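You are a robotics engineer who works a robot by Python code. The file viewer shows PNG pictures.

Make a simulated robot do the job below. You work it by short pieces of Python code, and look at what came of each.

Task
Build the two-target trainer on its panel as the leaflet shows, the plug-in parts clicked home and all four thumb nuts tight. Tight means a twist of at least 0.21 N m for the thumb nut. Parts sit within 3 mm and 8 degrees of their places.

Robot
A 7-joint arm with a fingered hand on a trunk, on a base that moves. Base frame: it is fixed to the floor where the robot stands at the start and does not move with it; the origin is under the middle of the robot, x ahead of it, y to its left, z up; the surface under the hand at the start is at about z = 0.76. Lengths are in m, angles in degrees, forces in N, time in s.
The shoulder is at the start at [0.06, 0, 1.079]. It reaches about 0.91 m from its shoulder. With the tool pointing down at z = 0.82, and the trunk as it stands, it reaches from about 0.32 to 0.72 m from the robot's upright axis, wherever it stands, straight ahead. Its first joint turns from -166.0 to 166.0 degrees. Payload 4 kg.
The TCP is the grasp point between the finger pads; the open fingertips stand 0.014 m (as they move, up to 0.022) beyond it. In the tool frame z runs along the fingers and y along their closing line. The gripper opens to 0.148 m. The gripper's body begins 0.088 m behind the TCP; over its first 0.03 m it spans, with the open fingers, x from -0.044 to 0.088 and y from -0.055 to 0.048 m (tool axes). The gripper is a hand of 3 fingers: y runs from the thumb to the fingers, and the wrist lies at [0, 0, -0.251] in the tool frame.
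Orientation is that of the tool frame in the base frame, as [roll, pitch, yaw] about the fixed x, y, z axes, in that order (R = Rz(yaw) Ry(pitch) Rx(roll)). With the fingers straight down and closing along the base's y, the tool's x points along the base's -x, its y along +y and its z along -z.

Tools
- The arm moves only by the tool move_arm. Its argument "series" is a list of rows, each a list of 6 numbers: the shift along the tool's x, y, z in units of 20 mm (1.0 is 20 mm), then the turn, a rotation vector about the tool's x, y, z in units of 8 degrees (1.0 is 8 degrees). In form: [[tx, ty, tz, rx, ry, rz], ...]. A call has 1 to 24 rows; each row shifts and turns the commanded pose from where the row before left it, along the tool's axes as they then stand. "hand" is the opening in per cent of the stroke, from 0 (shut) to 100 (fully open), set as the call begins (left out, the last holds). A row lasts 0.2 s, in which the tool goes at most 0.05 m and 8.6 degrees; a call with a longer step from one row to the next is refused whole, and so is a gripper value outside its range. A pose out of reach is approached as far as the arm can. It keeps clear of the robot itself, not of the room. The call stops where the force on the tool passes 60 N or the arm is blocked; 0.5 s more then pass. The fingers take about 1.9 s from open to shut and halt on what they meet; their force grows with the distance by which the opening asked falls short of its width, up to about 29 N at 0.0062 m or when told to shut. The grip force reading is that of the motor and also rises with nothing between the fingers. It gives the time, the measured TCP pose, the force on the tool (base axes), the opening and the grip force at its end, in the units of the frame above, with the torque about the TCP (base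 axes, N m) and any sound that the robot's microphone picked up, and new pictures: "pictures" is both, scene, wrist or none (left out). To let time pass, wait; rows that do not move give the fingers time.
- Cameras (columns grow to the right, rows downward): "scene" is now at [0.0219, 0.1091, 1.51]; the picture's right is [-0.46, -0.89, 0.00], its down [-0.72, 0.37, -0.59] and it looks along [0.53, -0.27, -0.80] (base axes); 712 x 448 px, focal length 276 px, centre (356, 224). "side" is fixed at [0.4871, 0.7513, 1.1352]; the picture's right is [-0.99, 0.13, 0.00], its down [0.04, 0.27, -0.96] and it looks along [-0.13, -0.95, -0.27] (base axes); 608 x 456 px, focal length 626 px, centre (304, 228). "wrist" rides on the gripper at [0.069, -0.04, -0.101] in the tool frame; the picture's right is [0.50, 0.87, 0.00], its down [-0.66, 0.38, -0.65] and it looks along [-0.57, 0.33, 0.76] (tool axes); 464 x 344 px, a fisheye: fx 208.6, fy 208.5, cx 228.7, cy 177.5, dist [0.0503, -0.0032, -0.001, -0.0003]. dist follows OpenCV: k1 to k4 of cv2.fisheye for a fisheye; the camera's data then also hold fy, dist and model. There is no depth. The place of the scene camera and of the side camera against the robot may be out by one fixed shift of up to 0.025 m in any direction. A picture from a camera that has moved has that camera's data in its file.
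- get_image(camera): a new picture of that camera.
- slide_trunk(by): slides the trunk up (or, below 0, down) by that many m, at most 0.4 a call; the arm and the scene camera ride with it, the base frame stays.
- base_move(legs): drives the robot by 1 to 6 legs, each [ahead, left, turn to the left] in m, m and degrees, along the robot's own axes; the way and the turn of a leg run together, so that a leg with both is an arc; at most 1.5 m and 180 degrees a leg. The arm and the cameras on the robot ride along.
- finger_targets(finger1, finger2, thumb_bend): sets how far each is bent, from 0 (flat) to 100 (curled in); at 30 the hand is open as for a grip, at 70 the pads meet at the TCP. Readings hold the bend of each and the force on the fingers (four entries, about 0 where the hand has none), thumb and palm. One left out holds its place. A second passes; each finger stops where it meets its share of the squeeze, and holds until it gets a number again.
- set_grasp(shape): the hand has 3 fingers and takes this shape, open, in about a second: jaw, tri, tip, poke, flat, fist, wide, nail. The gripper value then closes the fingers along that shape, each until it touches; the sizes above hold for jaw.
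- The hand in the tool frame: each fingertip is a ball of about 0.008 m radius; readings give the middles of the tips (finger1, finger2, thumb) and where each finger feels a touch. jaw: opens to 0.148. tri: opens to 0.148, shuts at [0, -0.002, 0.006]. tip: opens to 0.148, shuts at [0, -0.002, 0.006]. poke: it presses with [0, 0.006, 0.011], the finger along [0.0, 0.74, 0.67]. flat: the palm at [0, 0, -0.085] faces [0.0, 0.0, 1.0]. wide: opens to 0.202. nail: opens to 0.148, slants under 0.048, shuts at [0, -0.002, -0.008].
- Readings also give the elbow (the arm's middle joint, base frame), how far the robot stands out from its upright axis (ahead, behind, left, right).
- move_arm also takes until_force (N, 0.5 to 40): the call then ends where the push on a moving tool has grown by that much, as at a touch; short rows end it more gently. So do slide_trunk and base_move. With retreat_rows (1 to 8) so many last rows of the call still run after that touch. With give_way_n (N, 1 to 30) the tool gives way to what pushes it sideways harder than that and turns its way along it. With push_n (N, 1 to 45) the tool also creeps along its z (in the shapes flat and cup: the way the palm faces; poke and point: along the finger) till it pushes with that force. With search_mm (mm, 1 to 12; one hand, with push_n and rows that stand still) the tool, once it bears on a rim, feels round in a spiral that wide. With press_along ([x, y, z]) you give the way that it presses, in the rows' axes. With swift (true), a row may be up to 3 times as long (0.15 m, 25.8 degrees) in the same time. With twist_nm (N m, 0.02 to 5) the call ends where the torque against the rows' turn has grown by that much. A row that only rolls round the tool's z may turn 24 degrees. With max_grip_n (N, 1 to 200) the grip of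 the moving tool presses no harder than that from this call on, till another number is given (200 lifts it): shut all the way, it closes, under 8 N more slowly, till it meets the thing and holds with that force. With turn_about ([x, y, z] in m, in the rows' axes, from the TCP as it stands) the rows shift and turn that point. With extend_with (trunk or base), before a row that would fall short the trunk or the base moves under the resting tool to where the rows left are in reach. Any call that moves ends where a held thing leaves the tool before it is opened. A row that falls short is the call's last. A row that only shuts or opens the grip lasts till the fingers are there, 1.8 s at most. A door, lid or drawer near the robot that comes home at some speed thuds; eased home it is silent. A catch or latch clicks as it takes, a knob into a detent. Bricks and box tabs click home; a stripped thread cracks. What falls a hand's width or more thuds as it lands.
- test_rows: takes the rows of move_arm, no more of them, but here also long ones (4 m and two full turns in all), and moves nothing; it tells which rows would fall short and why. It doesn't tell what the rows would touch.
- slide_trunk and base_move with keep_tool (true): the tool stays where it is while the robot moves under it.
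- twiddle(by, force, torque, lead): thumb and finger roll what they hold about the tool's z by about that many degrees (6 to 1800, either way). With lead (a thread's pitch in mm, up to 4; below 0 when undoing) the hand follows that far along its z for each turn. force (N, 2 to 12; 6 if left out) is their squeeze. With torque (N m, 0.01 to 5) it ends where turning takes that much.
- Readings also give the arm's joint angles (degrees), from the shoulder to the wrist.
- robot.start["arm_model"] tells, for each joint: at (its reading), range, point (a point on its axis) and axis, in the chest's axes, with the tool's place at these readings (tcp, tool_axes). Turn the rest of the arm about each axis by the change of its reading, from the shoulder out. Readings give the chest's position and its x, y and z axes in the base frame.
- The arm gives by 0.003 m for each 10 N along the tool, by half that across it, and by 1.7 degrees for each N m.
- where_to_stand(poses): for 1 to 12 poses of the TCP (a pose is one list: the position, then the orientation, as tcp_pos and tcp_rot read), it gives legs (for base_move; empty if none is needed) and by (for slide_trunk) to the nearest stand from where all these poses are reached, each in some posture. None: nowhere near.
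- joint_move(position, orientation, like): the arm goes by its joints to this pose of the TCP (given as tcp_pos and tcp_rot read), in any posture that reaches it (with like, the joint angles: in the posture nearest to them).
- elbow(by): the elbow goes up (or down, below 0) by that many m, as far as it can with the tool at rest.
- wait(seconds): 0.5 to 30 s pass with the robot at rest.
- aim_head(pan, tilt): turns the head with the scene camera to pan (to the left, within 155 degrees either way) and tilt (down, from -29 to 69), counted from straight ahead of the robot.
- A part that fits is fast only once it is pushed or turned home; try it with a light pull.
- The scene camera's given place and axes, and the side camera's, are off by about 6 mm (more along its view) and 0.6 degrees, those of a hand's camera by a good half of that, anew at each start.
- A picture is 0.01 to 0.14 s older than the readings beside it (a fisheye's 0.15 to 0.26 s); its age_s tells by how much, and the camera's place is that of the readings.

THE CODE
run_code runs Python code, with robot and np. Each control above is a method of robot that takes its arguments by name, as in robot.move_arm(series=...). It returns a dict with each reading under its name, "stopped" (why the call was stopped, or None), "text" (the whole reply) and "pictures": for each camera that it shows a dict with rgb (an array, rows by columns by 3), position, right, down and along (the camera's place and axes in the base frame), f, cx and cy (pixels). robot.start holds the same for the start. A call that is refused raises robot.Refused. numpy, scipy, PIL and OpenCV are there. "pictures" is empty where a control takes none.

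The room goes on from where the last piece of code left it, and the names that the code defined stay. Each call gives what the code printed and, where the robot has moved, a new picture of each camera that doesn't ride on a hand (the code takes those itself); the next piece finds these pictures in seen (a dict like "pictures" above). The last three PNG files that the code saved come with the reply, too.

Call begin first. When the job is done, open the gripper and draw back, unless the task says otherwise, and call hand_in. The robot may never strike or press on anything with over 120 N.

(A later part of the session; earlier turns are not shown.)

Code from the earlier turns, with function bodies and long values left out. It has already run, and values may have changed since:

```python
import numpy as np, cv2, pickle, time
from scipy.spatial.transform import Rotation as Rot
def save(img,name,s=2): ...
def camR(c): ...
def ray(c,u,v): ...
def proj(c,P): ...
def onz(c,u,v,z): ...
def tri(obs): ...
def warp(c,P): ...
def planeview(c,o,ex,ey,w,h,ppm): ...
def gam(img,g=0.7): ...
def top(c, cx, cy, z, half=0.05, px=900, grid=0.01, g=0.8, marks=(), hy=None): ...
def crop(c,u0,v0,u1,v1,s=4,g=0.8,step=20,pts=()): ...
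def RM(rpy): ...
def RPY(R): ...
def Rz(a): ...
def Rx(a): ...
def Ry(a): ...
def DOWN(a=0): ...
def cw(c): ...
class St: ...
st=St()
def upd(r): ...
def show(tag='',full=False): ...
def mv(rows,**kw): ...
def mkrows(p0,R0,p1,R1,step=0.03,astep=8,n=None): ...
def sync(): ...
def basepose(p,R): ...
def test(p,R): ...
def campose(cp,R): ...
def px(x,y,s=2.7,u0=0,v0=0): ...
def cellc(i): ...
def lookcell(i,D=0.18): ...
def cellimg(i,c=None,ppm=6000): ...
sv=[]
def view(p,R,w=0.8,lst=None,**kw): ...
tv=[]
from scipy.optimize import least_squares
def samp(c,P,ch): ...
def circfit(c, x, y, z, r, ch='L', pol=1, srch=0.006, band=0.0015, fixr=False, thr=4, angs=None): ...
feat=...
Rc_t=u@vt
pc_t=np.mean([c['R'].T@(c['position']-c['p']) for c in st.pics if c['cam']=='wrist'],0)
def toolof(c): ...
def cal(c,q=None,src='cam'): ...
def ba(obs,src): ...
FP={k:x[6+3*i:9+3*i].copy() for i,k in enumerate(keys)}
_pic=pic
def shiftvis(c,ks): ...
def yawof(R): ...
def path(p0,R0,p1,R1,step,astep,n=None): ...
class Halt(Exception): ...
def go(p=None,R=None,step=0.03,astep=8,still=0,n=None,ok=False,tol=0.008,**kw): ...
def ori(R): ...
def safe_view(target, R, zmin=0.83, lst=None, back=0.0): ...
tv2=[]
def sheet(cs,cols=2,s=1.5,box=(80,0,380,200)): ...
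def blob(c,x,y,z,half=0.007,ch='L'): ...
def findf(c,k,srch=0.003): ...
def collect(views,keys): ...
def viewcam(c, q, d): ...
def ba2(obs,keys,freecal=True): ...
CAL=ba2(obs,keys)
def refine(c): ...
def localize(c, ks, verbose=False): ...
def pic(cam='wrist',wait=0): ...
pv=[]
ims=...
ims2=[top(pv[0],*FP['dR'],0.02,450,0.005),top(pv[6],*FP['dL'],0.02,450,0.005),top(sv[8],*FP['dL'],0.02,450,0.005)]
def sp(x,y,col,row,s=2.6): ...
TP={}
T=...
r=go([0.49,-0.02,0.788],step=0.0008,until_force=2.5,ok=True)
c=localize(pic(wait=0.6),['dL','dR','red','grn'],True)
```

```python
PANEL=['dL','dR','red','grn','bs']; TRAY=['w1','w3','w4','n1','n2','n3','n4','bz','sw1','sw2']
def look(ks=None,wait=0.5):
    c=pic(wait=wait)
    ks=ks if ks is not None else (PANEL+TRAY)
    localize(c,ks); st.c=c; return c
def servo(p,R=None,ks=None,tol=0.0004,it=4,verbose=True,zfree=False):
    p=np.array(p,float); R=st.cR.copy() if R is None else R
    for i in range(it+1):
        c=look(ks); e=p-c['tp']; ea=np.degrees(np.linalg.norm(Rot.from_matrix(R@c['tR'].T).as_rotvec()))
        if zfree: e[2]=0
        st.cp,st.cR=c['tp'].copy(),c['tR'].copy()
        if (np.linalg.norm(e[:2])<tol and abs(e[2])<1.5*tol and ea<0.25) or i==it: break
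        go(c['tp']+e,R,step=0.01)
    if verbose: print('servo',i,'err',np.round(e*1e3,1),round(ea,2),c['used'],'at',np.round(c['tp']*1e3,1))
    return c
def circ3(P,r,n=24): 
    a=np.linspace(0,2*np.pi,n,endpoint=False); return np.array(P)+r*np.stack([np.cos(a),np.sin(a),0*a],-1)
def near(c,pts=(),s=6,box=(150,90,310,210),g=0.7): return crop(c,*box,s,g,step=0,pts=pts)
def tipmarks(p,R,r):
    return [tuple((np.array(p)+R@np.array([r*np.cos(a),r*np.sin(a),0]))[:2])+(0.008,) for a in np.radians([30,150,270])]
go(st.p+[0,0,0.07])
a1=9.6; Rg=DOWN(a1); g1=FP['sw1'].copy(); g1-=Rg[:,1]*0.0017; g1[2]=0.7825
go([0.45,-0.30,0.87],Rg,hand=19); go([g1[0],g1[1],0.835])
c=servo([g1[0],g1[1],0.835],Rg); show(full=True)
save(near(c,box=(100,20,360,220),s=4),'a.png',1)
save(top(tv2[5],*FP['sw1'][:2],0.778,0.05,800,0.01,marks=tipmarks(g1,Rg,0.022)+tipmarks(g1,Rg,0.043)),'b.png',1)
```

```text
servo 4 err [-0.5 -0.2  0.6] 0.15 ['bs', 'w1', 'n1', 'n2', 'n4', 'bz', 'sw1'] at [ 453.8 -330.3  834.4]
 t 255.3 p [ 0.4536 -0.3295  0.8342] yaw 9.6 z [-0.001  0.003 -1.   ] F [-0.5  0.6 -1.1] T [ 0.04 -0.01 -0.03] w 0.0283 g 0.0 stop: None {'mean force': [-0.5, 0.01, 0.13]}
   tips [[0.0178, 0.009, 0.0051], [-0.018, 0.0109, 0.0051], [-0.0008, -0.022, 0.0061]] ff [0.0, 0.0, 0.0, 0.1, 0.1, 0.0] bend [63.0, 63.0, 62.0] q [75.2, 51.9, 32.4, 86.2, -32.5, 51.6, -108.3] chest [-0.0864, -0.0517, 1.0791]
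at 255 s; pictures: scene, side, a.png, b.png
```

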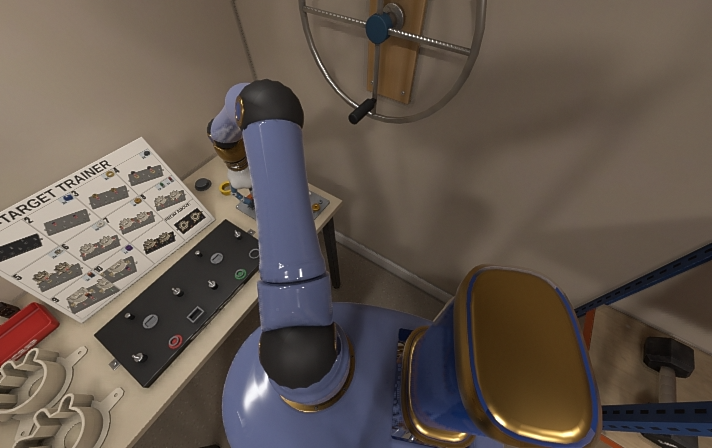

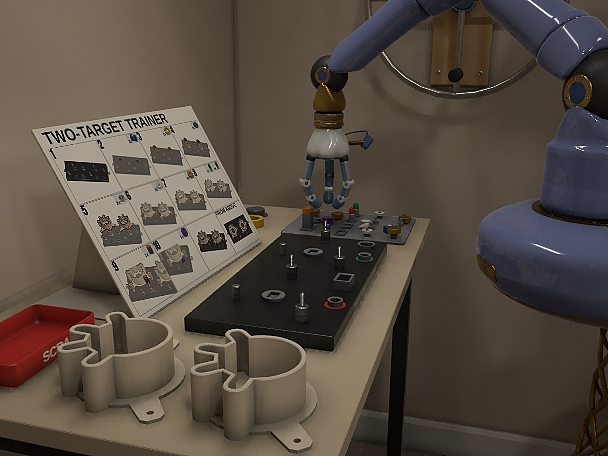

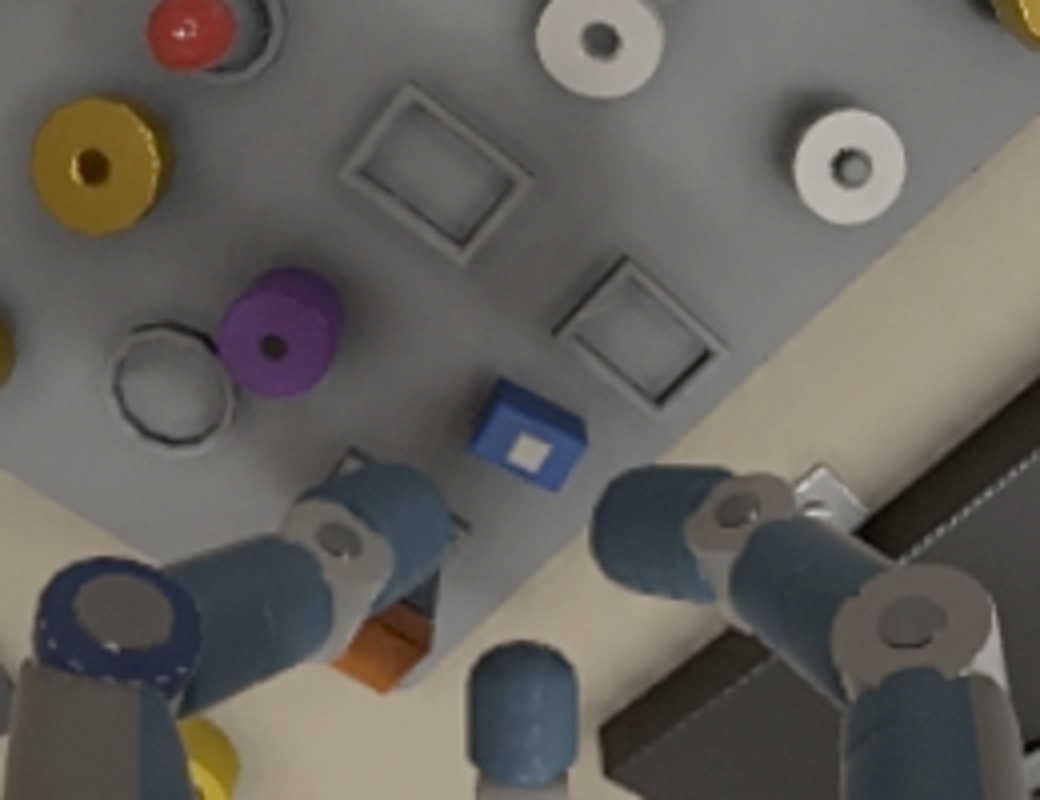

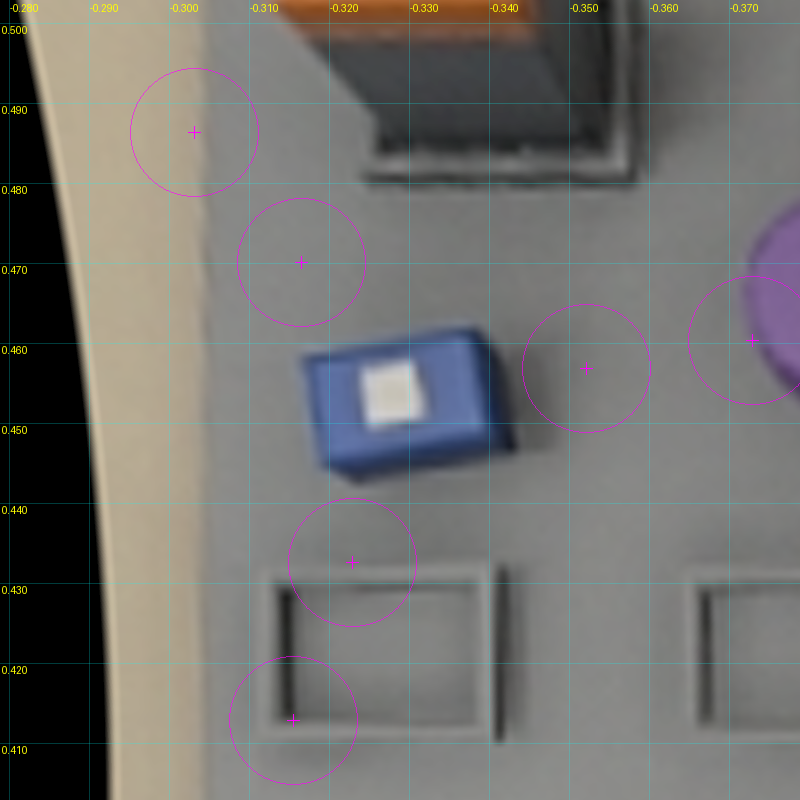

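```python
TRAY.remove('sw1')
def down(z,step=0.003,f=4,**kw):
    r=go([st.cp[0],st.cp[1],z],step=step,until_force=f,ok=True,**kw)
    if r['stopped']: print('TOUCH',r['stopped']); show(full=True)
    return r
down(0.795,0.005); servo([g1[0],g1[1],0.795],Rg,it=2)
r=down(0.783,0.002); c=look(); print(c['tp']-g1); a=near(c)
if not r['stopped']:
    r=mv([[0]*6]*3,hand=0,max_grip_n=8); show(full=True); print(r.get('touch'))
    c=look(); print(c['tp']-g1)
save(np.hstack([a,near(c)]),'a.png',0.8)
```

```text
servo 2 err [ 0.1  0.7 -0.2] 0.15 ['bs', 'w1', 'n1', 'n2', 'n4', 'bz'] at [ 453.1 -331.2  795.2]
TOUCH stopped in row 7: the force on the tool changed by as much as was asked; the commanded pose now lies on the row's line, as far along as the tool got
 t 262.0 p [ 0.4528 -0.3298  0.7852] yaw 9.5 z [-0.004  0.001 -1.   ] F [ 0.7 -0.2  1.8] T [-0.03  0.01  0.01] w 0.028 g 0.0 stop: stopped in row 7: the force on the tool changed by as much as was asked; the commanded pose now lies on the row's line, as far along as the tool got {'touch': [[0.0177, 0.0071, 0.0151], None, None], "joints allow a turn about the tool's z of": [340.0, -80.0], 'stopped in row 7': "the force on the tool changed by as much as was asked; the commanded pose now lies on the row's line, as far along as the tool got"}
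   tips [[0.0185, 0.0101, 0.0053], [-0.018, 0.0109, 0.0051], [-0.0008, -0.022, 0.0061]] ff [2.1, 0.1, 0.1, 0.1, 0.1, 0.0] bend [63.0, 63.0, 62.0] q [73.6, 56.9, 29.6, 85.8, -34.6, 46.8, -107.1] chest [-0.0865, -0.0516, 1.0791]
[-0.0006 -0.0007  0.0029]
at 263 s; pictures: scene, side, a.png
```

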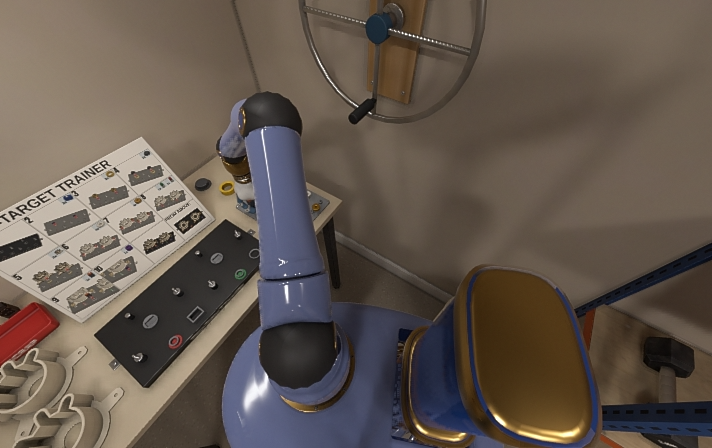

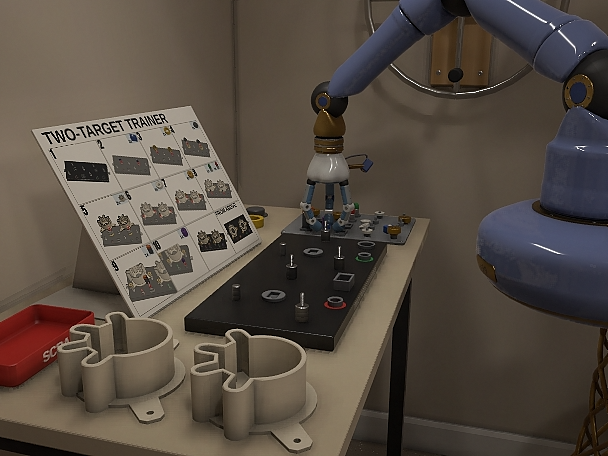

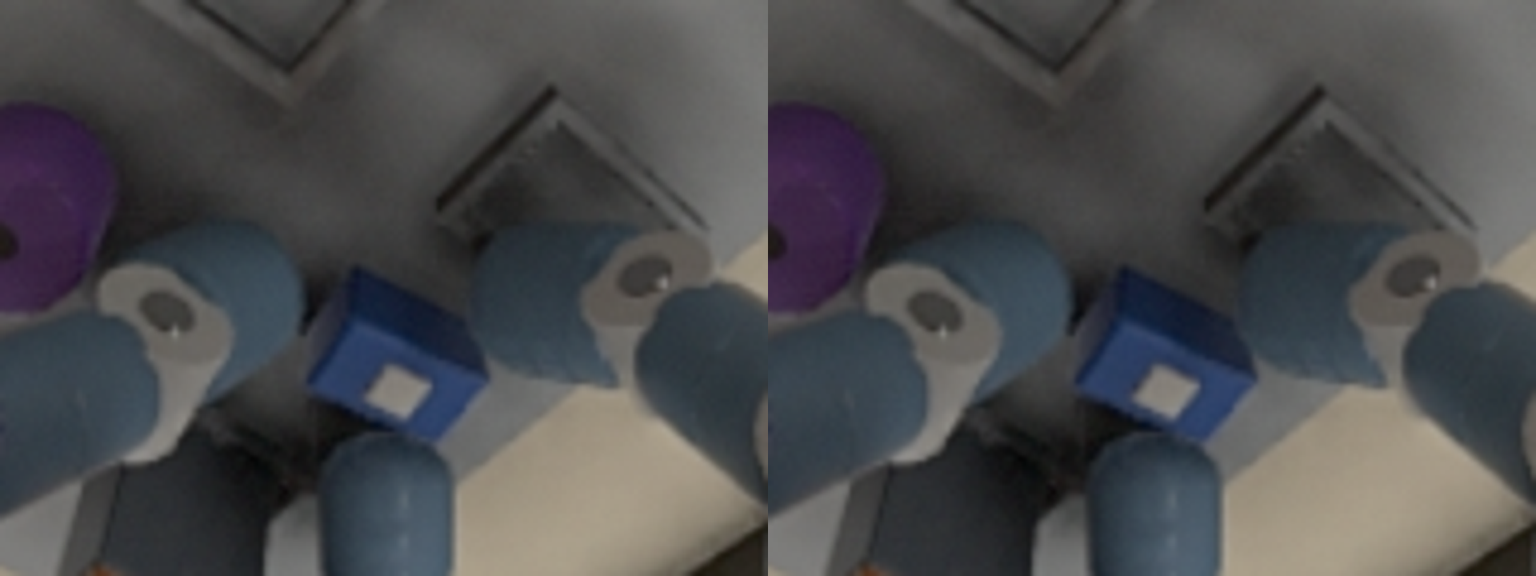

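```python
c=look(); st.cp,st.cR=c['tp'].copy(),c['tR'].copy()
go([g1[0]+0.0033,g1[1]+0.0005,0.7856],Rg,step=0.002); c=look(); print(c['tp']-g1,st.F)
r=down(0.783,0.0006,f=2.5); c=look(); print(c['tp']-g1); a=near(c)
r=mv([[0]*6]*3,hand=0,max_grip_n=8); show(full=True); print(r.get('touch'))
c=look(); print(c['tp']-g1)
save(np.hstack([a,near(c)]),'a.png',0.8)
```

```text
[0.0041 0.001  0.004 ] [-0.1395 -0.933  -0.1   ]
[0.0036 0.002  0.0007]
 t 267.9 p [ 0.458  -0.3282  0.7814] yaw 9.5 z [ 0.003 -0.007 -1.   ] F [-0.  -0.9 -1.1] T [0.02 0.04 0.02] w 0.0147 g 8.5 stop: None {'mean force': [0.02, -0.14, 0.62], 'touch': [[0.0076, 0.0068, 0.0062], [-0.008, 0.0072, 0.0046], [-0.0003, -0.0083, 0.0051]], "joints allow a turn about the tool's z of": [340.0, -80.0]}
   tips [[0.0132, 0.0067, 0.006], [-0.0117, 0.0073, 0.0054], [0.0002, -0.014, 0.0051]] ff [5.8, 5.1, 0.0, 0.0, 6.1, 0.1] bend [66.0, 67.0, 66.0] q [72.7, 57.2, 29.2, 85.6, -34.9, 46.3, -106.4] chest [-0.0864, -0.0517, 1.0791]
[[0.0076, 0.0068, 0.0062], [-0.008, 0.0072, 0.0046], [-0.0003, -0.0083, 0.0051]]
[ 0.0035  0.002  -0.0001]
at 268 s; pictures: scene, side, a.png
```

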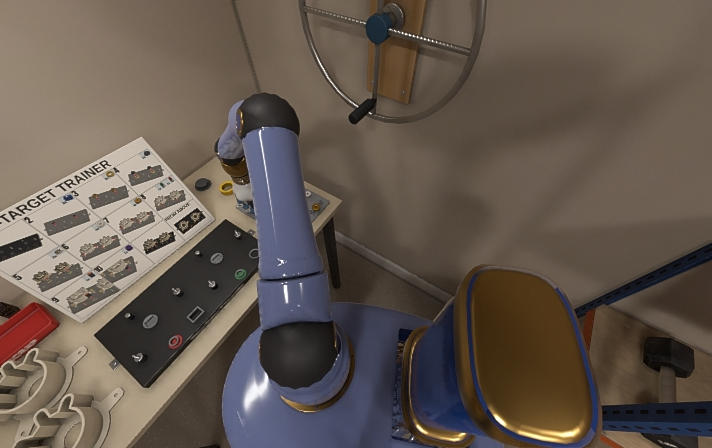

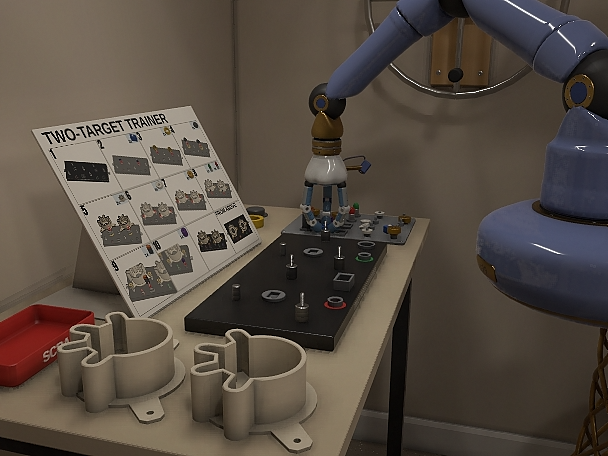

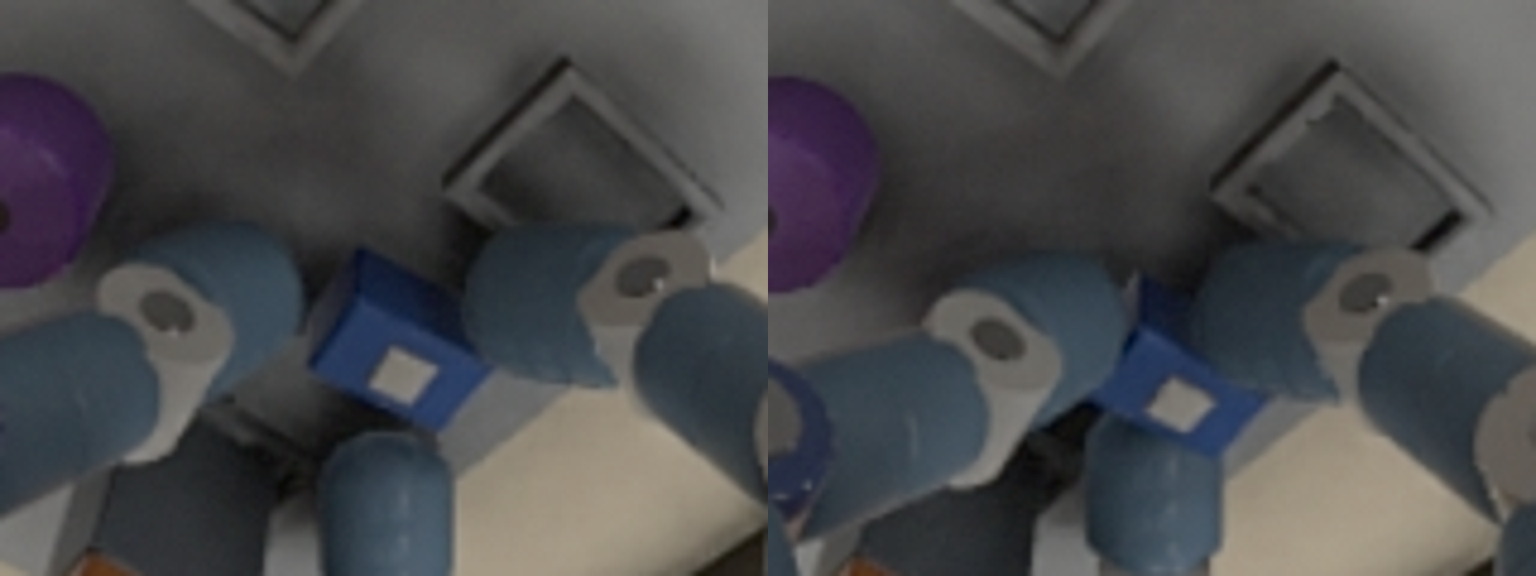

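```python
def toolcam(c):
    # the camera in a level frame that rides with the tool: origin TCP, axes as the world's at DOWN(0)
    e=dict(c); R=DOWN(0); e['position']=R@(pc_t+CAL[:3]); e['right'],e['down'],e['along']=(R@Rot.from_rotvec(CAL[3:6]).as_matrix()@Rc_t).T
    return e
def rect(P,a,l,w,n=6):
    R=Rz(a); pts=[]
    for t in np.linspace(-1,1,n):
        for s in (-1,1): pts+= [np.array(P)+R@[s*w/2,t*l/2,0], np.array(P)+R@[t*w/2,s*l/2,0]]
    return pts
c0=c; zt=0.7813-c0['tp'][2]
b=blob(toolcam(c0),0,0.002,zt); print(b)
go(st.cp+[0,0,0.012],step=0.004); go([st.cp[0],st.cp[1],0.86],step=0.02); c1=look(); show(full=True)
b=blob(toolcam(c1),0,0.002,zt); print(b)
go([FP['dR'][0],FP['dR'][1],0.86],DOWN(-0.2)); go([FP['dR'][0],FP['dR'][1],0.83]); c2=look()
b=blob(toolcam(c2),0,0.002,zt); print(b)
save(np.hstack([top(toolcam(c0),0,0,zt-0.0025,0.02,700,0.005),top(toolcam(c2),0,0,zt-0.0025,0.02,700,0.005)]),'a.png',1)
save(near(c2),'b.png',1)
```

```text
{'P': array([-0.0004,  0.0037, -0.0011]), 'r': np.float64(0.006933974329343886), 'inl': 1.0, 'uv': array([235.4335, 174.2103])}
 t 271.1 p [ 0.4568 -0.3272  0.8603] yaw 9.5 z [ 0.003 -0.007 -1.   ] F [ 0.1 -0.9  0.6] T [-0.04  0.01 -0.04] w 0.0139 g 8.5 stop: None {'mean force': [-0.08, 0.13, -0.2], 'touch': [[0.0069, 0.0076, 0.0041], [-0.007, 0.0076, 0.0054], [-0.0005, -0.0084, 0.0047]]}
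   tips [[0.0132, 0.0067, 0.006], [-0.0117, 0.0073, 0.0054], [-0.0001, -0.0125, 0.0045]] ff [7.1, 6.2, 0.0, 0.1, 5.7, 0.1] bend [66.0, 67.0, 66.0] q [74.8, 49.3, 32.6, 85.7, -30.8, 53.8, -109.0] chest [-0.0864, -0.0517, 1.0791]
{'P': array([-0.0002,  0.0039, -0.0011]), 'r': np.float64(0.0069108610172683976), 'inl': 1.0, 'uv': array([235.5467, 174.5357])}
{'P': array([-0.0003,  0.0044, -0.0011]), 'r': np.float64(0.00708237248385031), 'inl': 1.0, 'uv': array([236.1923, 174.7301])}
at 274 s; pictures: scene, side, a.png, b.png
```

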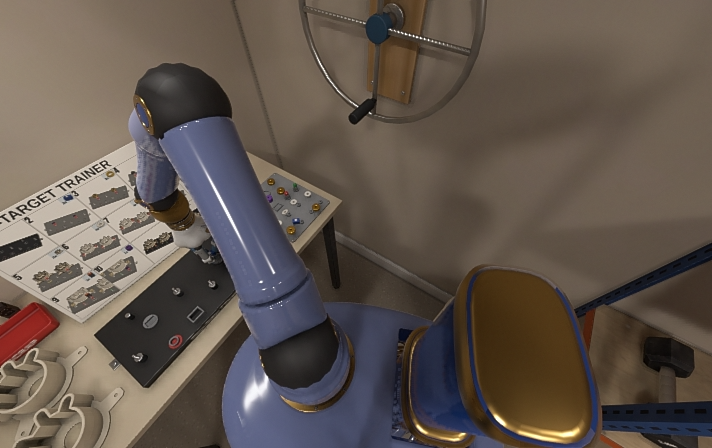

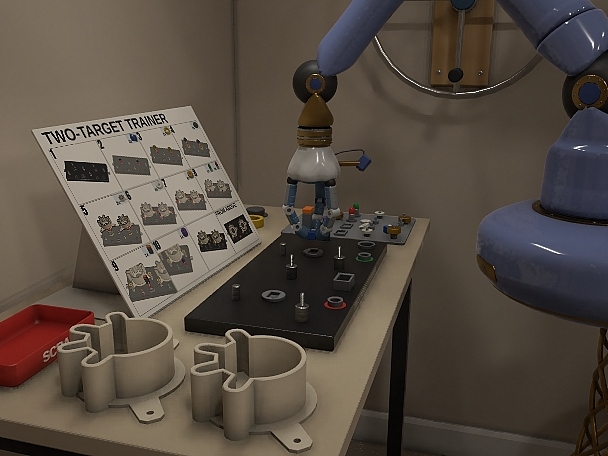

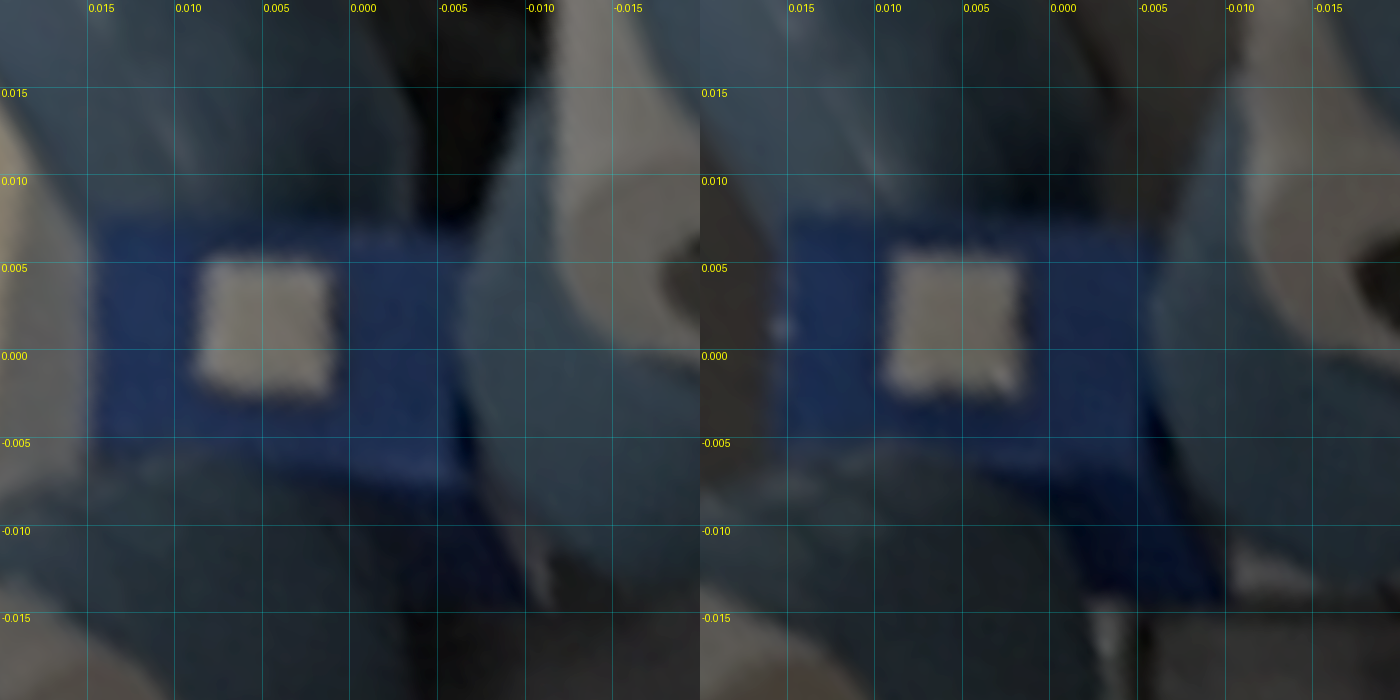

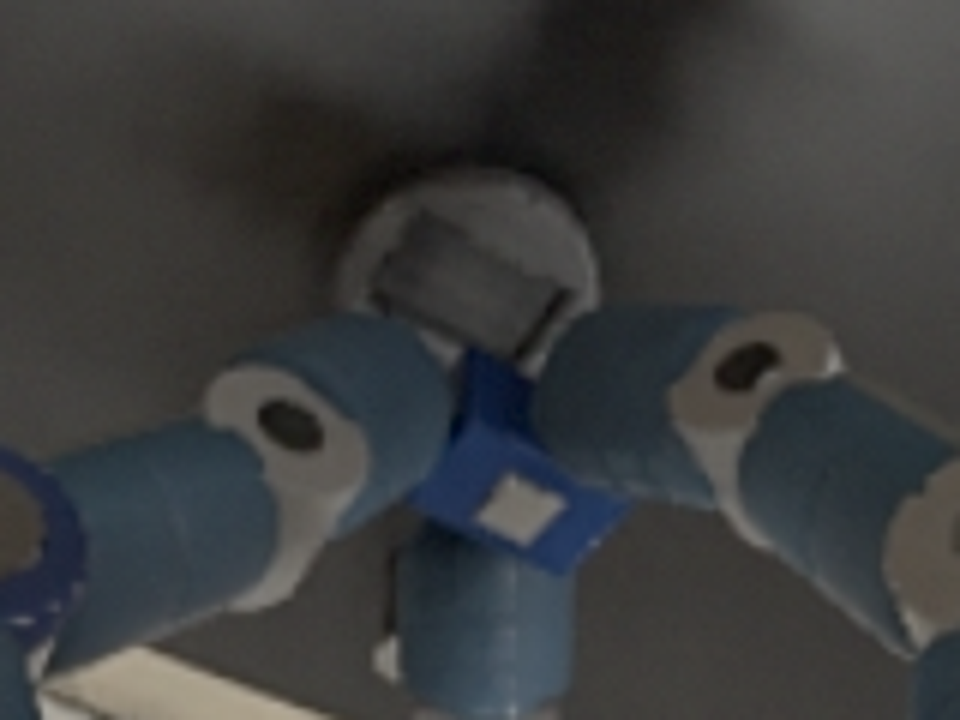

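```python
for k in 'ABCD': feat['s'+k]=(FP['s'+k],0.0089,'L',1)
keys=['dL','dR','red','grn','bs','sA','sB','sC','sD']
obs=collect(sv+pv,keys); ba2(obs,keys,False)
PANEL=keys
for c in sv+pv: refine(c)
def held_sw(c,zt):
    b=blob(toolcam(c),0,0.004,zt); return b['P']
Rp=DOWN(2.3); off=held_sw(c2,zt)
tgt=FP['dR']-Rz(2.3)@off; tgt[2]=0.81
go(tgt,Rp,step=0.005); c=servo(tgt,Rp); off=held_sw(c,zt); print(off)
tgt=FP['dR']-Rz(2.3)@off; tgt[2]=0.805
c=servo(tgt,Rp,tol=0.0003); print(held_sw(c,zt))
save(near(c,pts=rect(FP['dR'],-0.2,0.0245,0.0165),s=8,box=(170,110,290,210)),'a.png',1)
```

```text
n 84 rms 0.08416428902140834 cal [ 4.5042 -3.9157 -0.9676] [-0.0856 -0.4847 -0.1956] sd [0.001 0.001 0.001] [0.0001 0.0001 0.0001] D [0.4084 0.4284 0.4688] [0.0124 0.0085 0.0305]
dL [428.4  87.1 787.1] 12
dR [ 427.7 -128.1  786.8] 10
red [336.4  84.5 782.2] 9
grn [ 335.6 -130.6  781.9] 9
bs [ 345.2 -199.6  787.5] 8
sA [366.5 149.8 802.5] 7
sB [428.1  -0.9 802.6] 10
sC [365.7 -65.5 802.4] 12
sD [ 427.3 -216.2  802.2] 7
servo 4 err [-0.6  0.  -0.1] 0.47 ['grn', 'sC', 'sD'] at [ 428.7 -132.4  810.1]
[ 0.0002  0.0048 -0.0011]
servo 4 err [ 0.5 -0.2 -0.2] 0.43 ['grn', 'sC', 'sD'] at [ 427.1 -132.6  805.2]
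[-0.0002  0.0049 -0.0011]
at 285 s; pictures: scene, side, a.png
```

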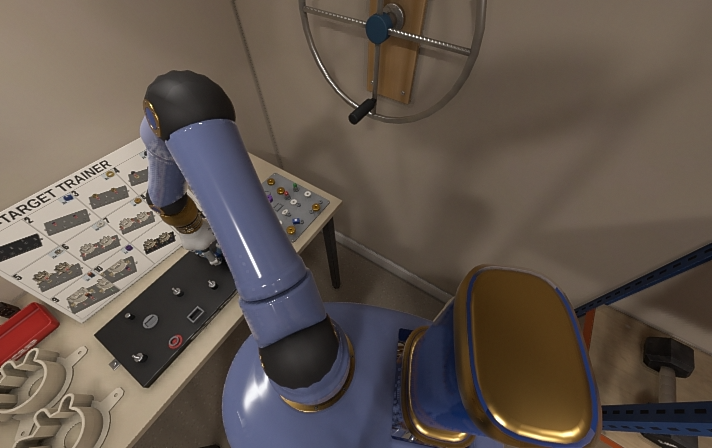

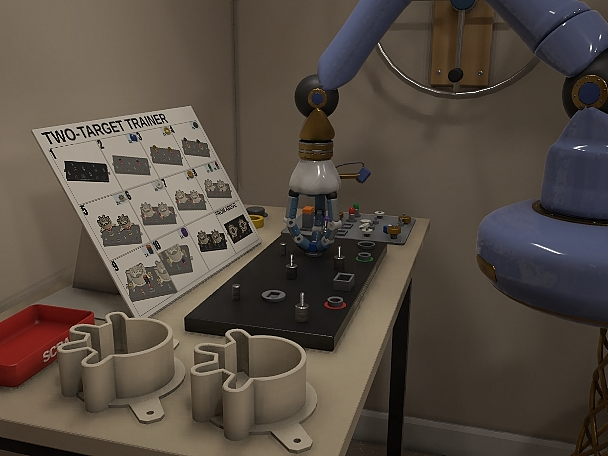

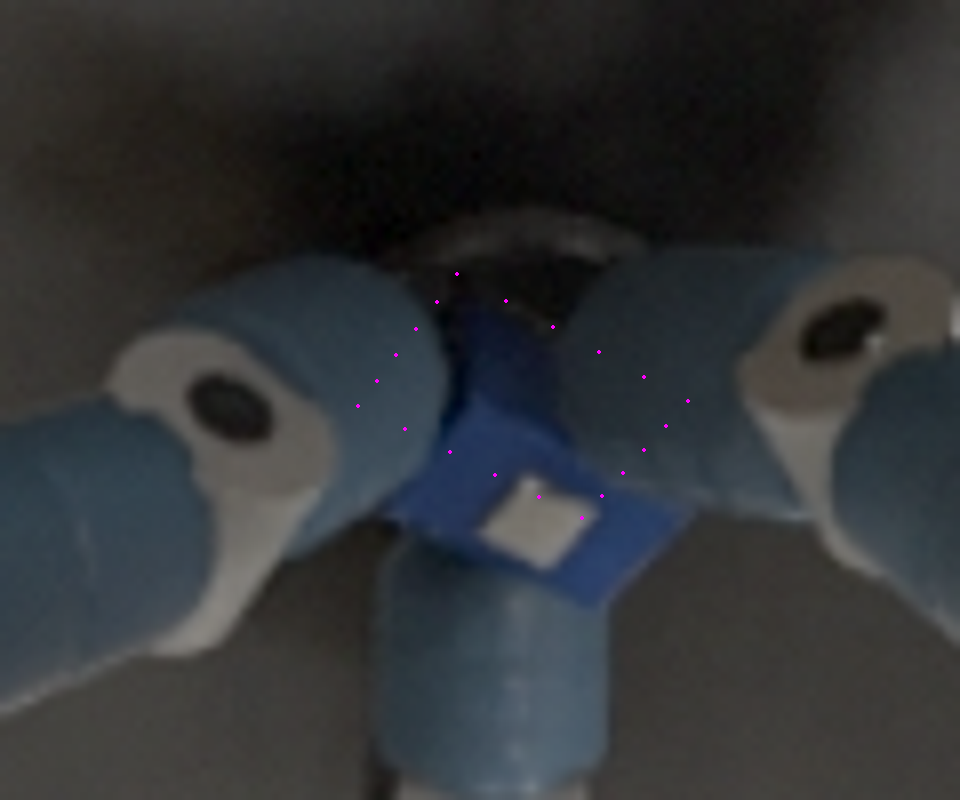

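```python
for cc in st.pics[-11:]: print(np.round(cc['tp']*1e3,1),np.round(np.degrees(Rot.from_matrix(cc['tR']@Rp.T).as_rotvec()),2),cc['q'])
r=go([tgt[0],tgt[1],0.797],step=0.0007,until_force=3,ok=True); show(full=True)
c=look(); print(c['tp'],c['tp']+c['tR']@DOWN(0).T@held_sw(c,zt)-FP['dR'])
save(near(c,pts=rect(FP['dR'],-0.2,0.0245,0.0165),s=8,box=(170,110,290,210)),'a.png',1)
```

```text
[ 426.8 -126.   828.8] [-0.13  0.   -2.58] [55.5, 39.8, 29.2, 110.6, -31.1, 37.6, -72.9]
[ 429.  -131.5  810. ] [-0.36 -0.05 -0.23] [54.9, 42.4, 27.9, 110.0, -33.4, 35.8, -74.2]
[ 427.4 -132.4  809.7] [ 0.35 -0.15  0.24] [56.0, 42.5, 28.5, 110.3, -33.1, 35.4, -75.4]
[ 428.3 -132.   810.6] [-0.36  0.04 -0.25] [55.1, 42.3, 27.9, 110.1, -33.3, 35.8, -74.3]
[ 428.5 -132.5  809.2] [0.07 0.24 0.21] [55.6, 42.8, 28.3, 109.7, -33.1, 36.1, -75.3]
[ 428.7 -132.4  810.1] [ 0.34 -0.21  0.25] [56.0, 42.6, 28.5, 110.0, -33.0, 35.6, -75.5]
[ 428.6 -132.4  810. ] [ 0.34 -0.21  0.24] [56.0, 42.6, 28.5, 110.0, -33.0, 35.6, -75.5]
[ 426.9 -133.2  805. ] [-0.36  0.02 -0.28] [54.8, 42.8, 27.4, 110.3, -33.7, 35.0, -74.0]
[ 427.3 -131.6  804.9] [ 0.4  -0.03 -0.24] [55.5, 43.0, 27.9, 110.3, -33.3, 34.8, -74.6]
[ 427.7 -133.7  804.4] [-0.37  0.03  0.22] [54.9, 43.0, 27.4, 110.1, -33.9, 35.0, -74.5]
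[ 427.1 -132.6  805.2] [ 0.34 -0.16  0.21] [55.7, 43.0, 28.0, 110.3, -33.4, 34.9, -75.2]
 t 286.7 p [ 0.4291 -0.1344  0.8021] yaw 2.7 z [ 0.003  0.004 -1.   ] F [-0.   0.5  1.8] T [-0.02 -0.04  0.  ] w 0.0142 g 7.8 stop: stopped in row 7: the force on the tool changed by as much as was asked; the commanded pose now lies on the row's line, as far along as the tool got {'touch': [[0.0087, 0.0066, 0.0059], [-0.0065, 0.008, 0.0063], [0.0001, -0.0068, 0.005]], "joints allow a turn about the tool's z of": [320.0, -120.0], 'stopped in row 7': "the force on the tool changed by as much as was asked; the commanded pose now lies on the row's line, as far along as the tool got"}
   tips [[0.0136, 0.0076, 0.0048], [-0.0116, 0.0081, 0.0054], [-0.0001, -0.0125, 0.0045]] ff [8.6, 8.0, 0.0, 0.0, 3.7, 0.0] bend [66.0, 67.0, 66.0] q [55.5, 43.5, 27.8, 110.0, -33.6, 34.7, -75.2] chest [-0.0872, -0.0523, 1.08]
[ 0.428  -0.1336  0.8022] [-0.     -0.0006  0.0143]
at 287 s; pictures: scene, side, a.png
```

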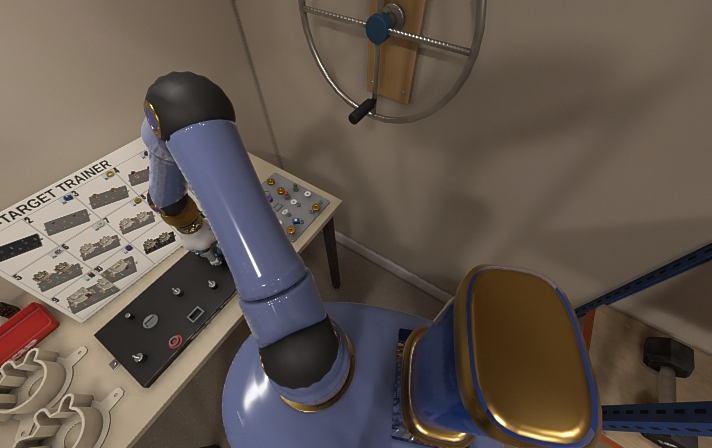

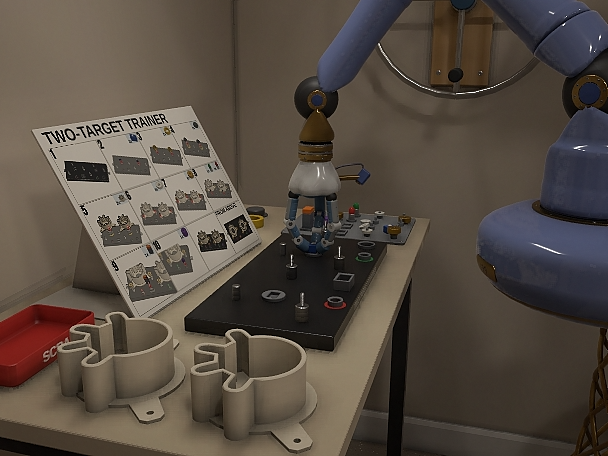

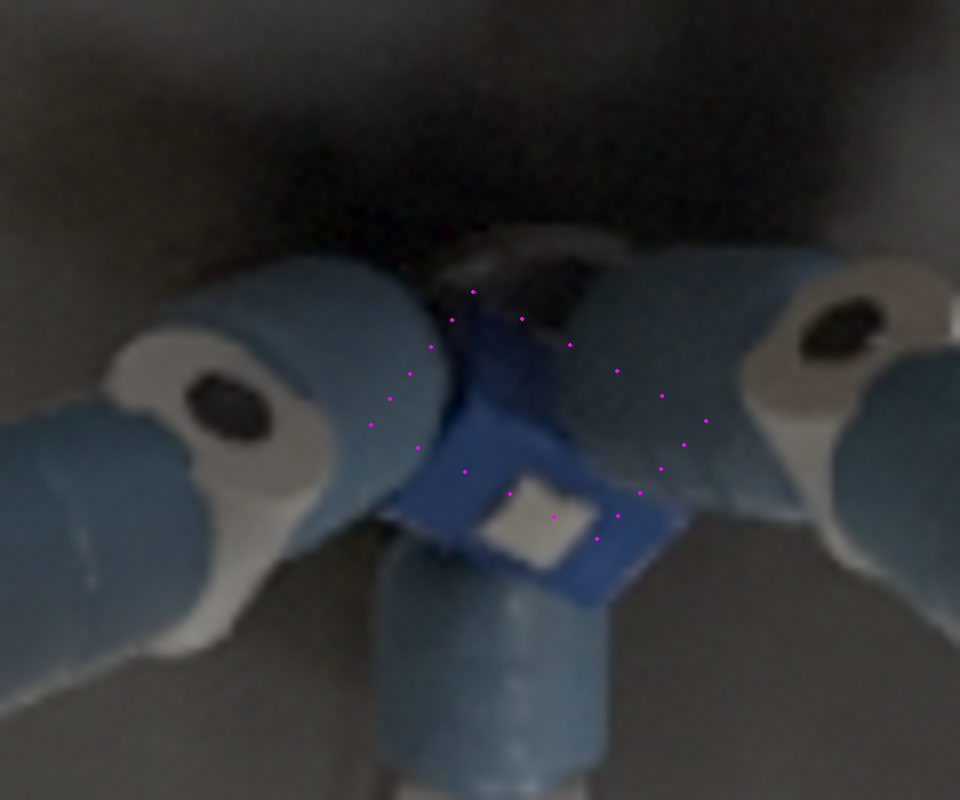

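```python
def servo(p,R=None,ks=None,tol=0.0005,it=3,verbose=True,zfree=False,gain=0.85):
    p=np.array(p,float); R=st.cR.copy() if R is None else R
    for i in range(it+1):
        c=look(ks); e=p-c['tp']; ev=Rot.from_matrix(R@c['tR'].T).as_rotvec(); ea=np.degrees(np.linalg.norm(ev))
        if zfree: e[2]=0
        st.cp=c['tp'].copy()
        if (np.linalg.norm(e[:2])<tol and abs(e[2])<1.5*tol and ea<0.7) or i==it: break
        if ea>=0.7: st.cR=Rot.from_rotvec(-0.7*ev).as_matrix()@R if ea<2 else c['tR'].copy()
        else: st.cR=R.copy()
        go(c['tp']+e*(gain if np.linalg.norm(e)<0.002 else 1),R,step=0.01)
    st.cR=R.copy() if ea<0.7 else c['tR'].copy()
    if verbose: print('servo',i,'err',np.round(e*1e3,1),round(ea,2),c['used'],'at',np.round(c['tp']*1e3,1))
    return c
r=mv([[0]*6]*3,hand=18); show(full=True)
c=look(); a=near(c,s=6)
go(st.cp+[0,0,0.04],step=0.01); mv([[0]*6],hand=45); c=look(); 
b=blob(c,*FP['dR'][:2],0.7965); print(b, FP['dR'])
save(np.hstack([a,near(c,box=(150,50,310,170))]),'a.png',0.8)
```

```text
t 288.9 p [ 0.4291 -0.1344  0.8018] yaw 2.7 z [ 0.003  0.004 -1.   ] F [ 0.5 -0.1  0.2] T [ 0.02 -0.04  0.03] w 0.0266 g 0.1 stop: None {'mean force': [-0.15, -0.08, 0.87], "joints allow a turn about the tool's z of": [320.0, -120.0]}
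   tips [[0.0189, 0.0109, 0.0066], [-0.0202, 0.0112, 0.0061], [0.0, -0.022, 0.0058]] ff [0.0, 0.1, 0.0, 0.0, 0.2, 0.1] bend [62.0, 62.0, 63.0] q [55.5, 43.5, 27.7, 110.0, -33.6, 34.6, -75.2] chest [-0.0871, -0.0523, 1.08]
{'P': array([ 0.428 , -0.1282,  0.7965]), 'r': np.float64(0.006849817515817484), 'inl': 1.0, 'uv': array([234.7987, 140.8288])} [ 0.4277 -0.1281  0.7868]
at 292 s; pictures: scene, side, a.png
```

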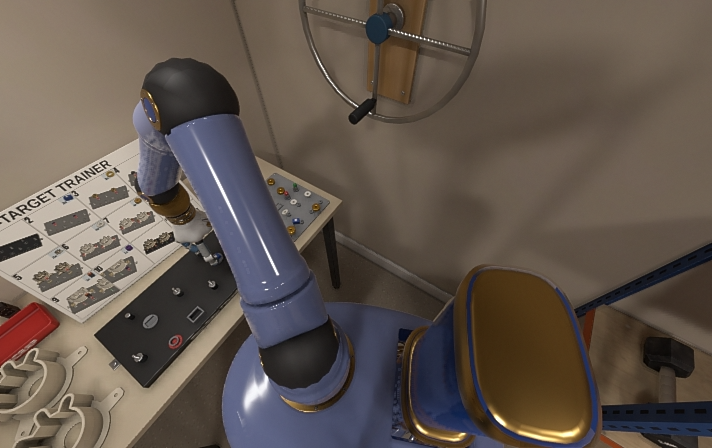

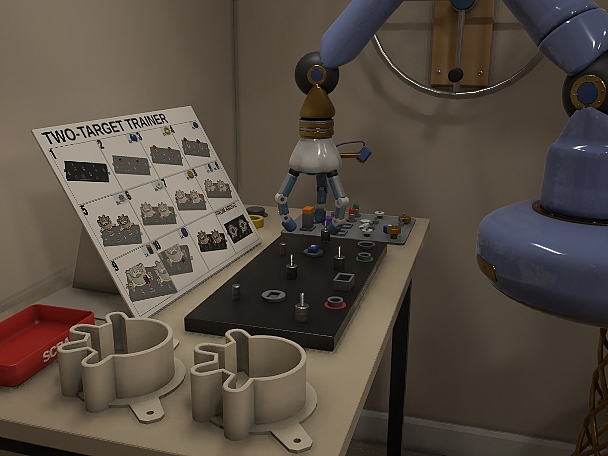

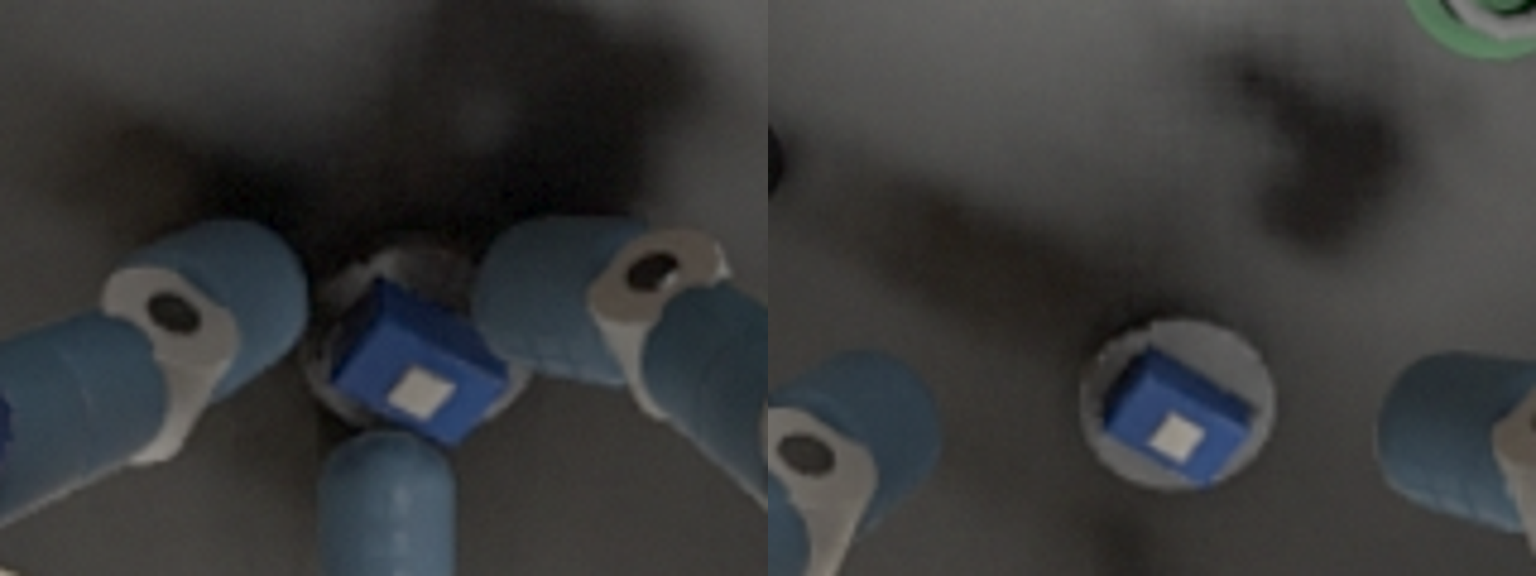

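```python
mv([[0]*6],hand=0,max_grip_n=20)
Rp=DOWN(0); t=FP['dR'].copy(); t[2]=0.818
go(t,Rp,step=0.01); servo(t,Rp)
r=down(0.80,0.001,f=4); c=look(); print(c['tp'])
def brief(r):
    return [l for l in r['text'].split('\n') if not l.startswith(('t:','tcp_','force','mean f','torque','width','gripper_f','shape','bend','finger','joint','elbow','trunk','robot x','stands','chest','head','touch'))]
for f in (8,14,20):
    r=mv([[0]*6]*6,push_n=f); print(f,np.round(st.p*1e3,1),st.F,r.get('mean force'),r['fingertips'],brief(r))
    if any('click' in l for l in brief(r)): break
sync(); save(near(look()),'a.png',0.8)
```

```text
servo 3 err [ 0.1  0.1 -0.2] 0.62 ['grn', 'sC', 'sD'] at [ 427.6 -128.2  818.2]
TOUCH stopped in row 10: the force on the tool changed by as much as was asked; the commanded pose now lies on the row's line, as far along as the tool got
 t 302.0 p [ 0.4268 -0.1277  0.8118] yaw -0.5 z [-0.005 -0.003 -1.   ] F [ 0.1 -0.3  1.9] T [ 0.03  0.01 -0.02] w 0.0001 g 20.1 stop: stopped in row 10: the force on the tool changed by as much as was asked; the commanded pose now lies on the row's line, as far along as the tool got {"joints allow a turn about the tool's z of": [320.0, -120.0], 'heard': 'snap', 'stopped in row 10': "the force on the tool changed by as much as was asked; the commanded pose now lies on the row's line, as far along as the tool got"}
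   tips [[0.0061, 0.0036, 0.0046], [-0.0049, 0.0041, 0.0075], [-0.0003, -0.0031, 0.0067]] ff [0.0, 0.1, 0.1, 0.1, 0.0, 0.1] bend [70.0, 70.0, 70.0] q [54.2, 41.9, 27.4, 110.2, -31.9, 35.8, -72.3] chest [-0.0872, -0.0523, 1.08]
[ 0.4279 -0.1273  0.8124]
8 [ 427.3 -127.5  811.3] [ 0.7377 -0.4426  8.8   ] [-0.04, 0.18, 6.54] [[0.0061, 0.0036, 0.0046], [-0.0043, 0.0038, 0.0071], [-0.0005, -0.0048, 0.0064]] []
14 [ 427.6 -127.2  811.3] [-0.8254 -0.3589 13.7   ] [-0.67, 0.1, 12.49] [[0.0061, 0.0036, 0.0046], [-0.0037, 0.0039, 0.0054], [-0.0005, -0.0048, 0.0064]] []
20 [ 427.6 -127.3  811.1] [ 0.1634  1.3796 18.6   ] [0.81, 0.62, 18.76] [[0.0061, 0.0036, 0.0046], [-0.0037, 0.0039, 0.0054], [-0.0005, -0.0048, 0.0064]] []
at 307 s; pictures: scene, side, a.png
```

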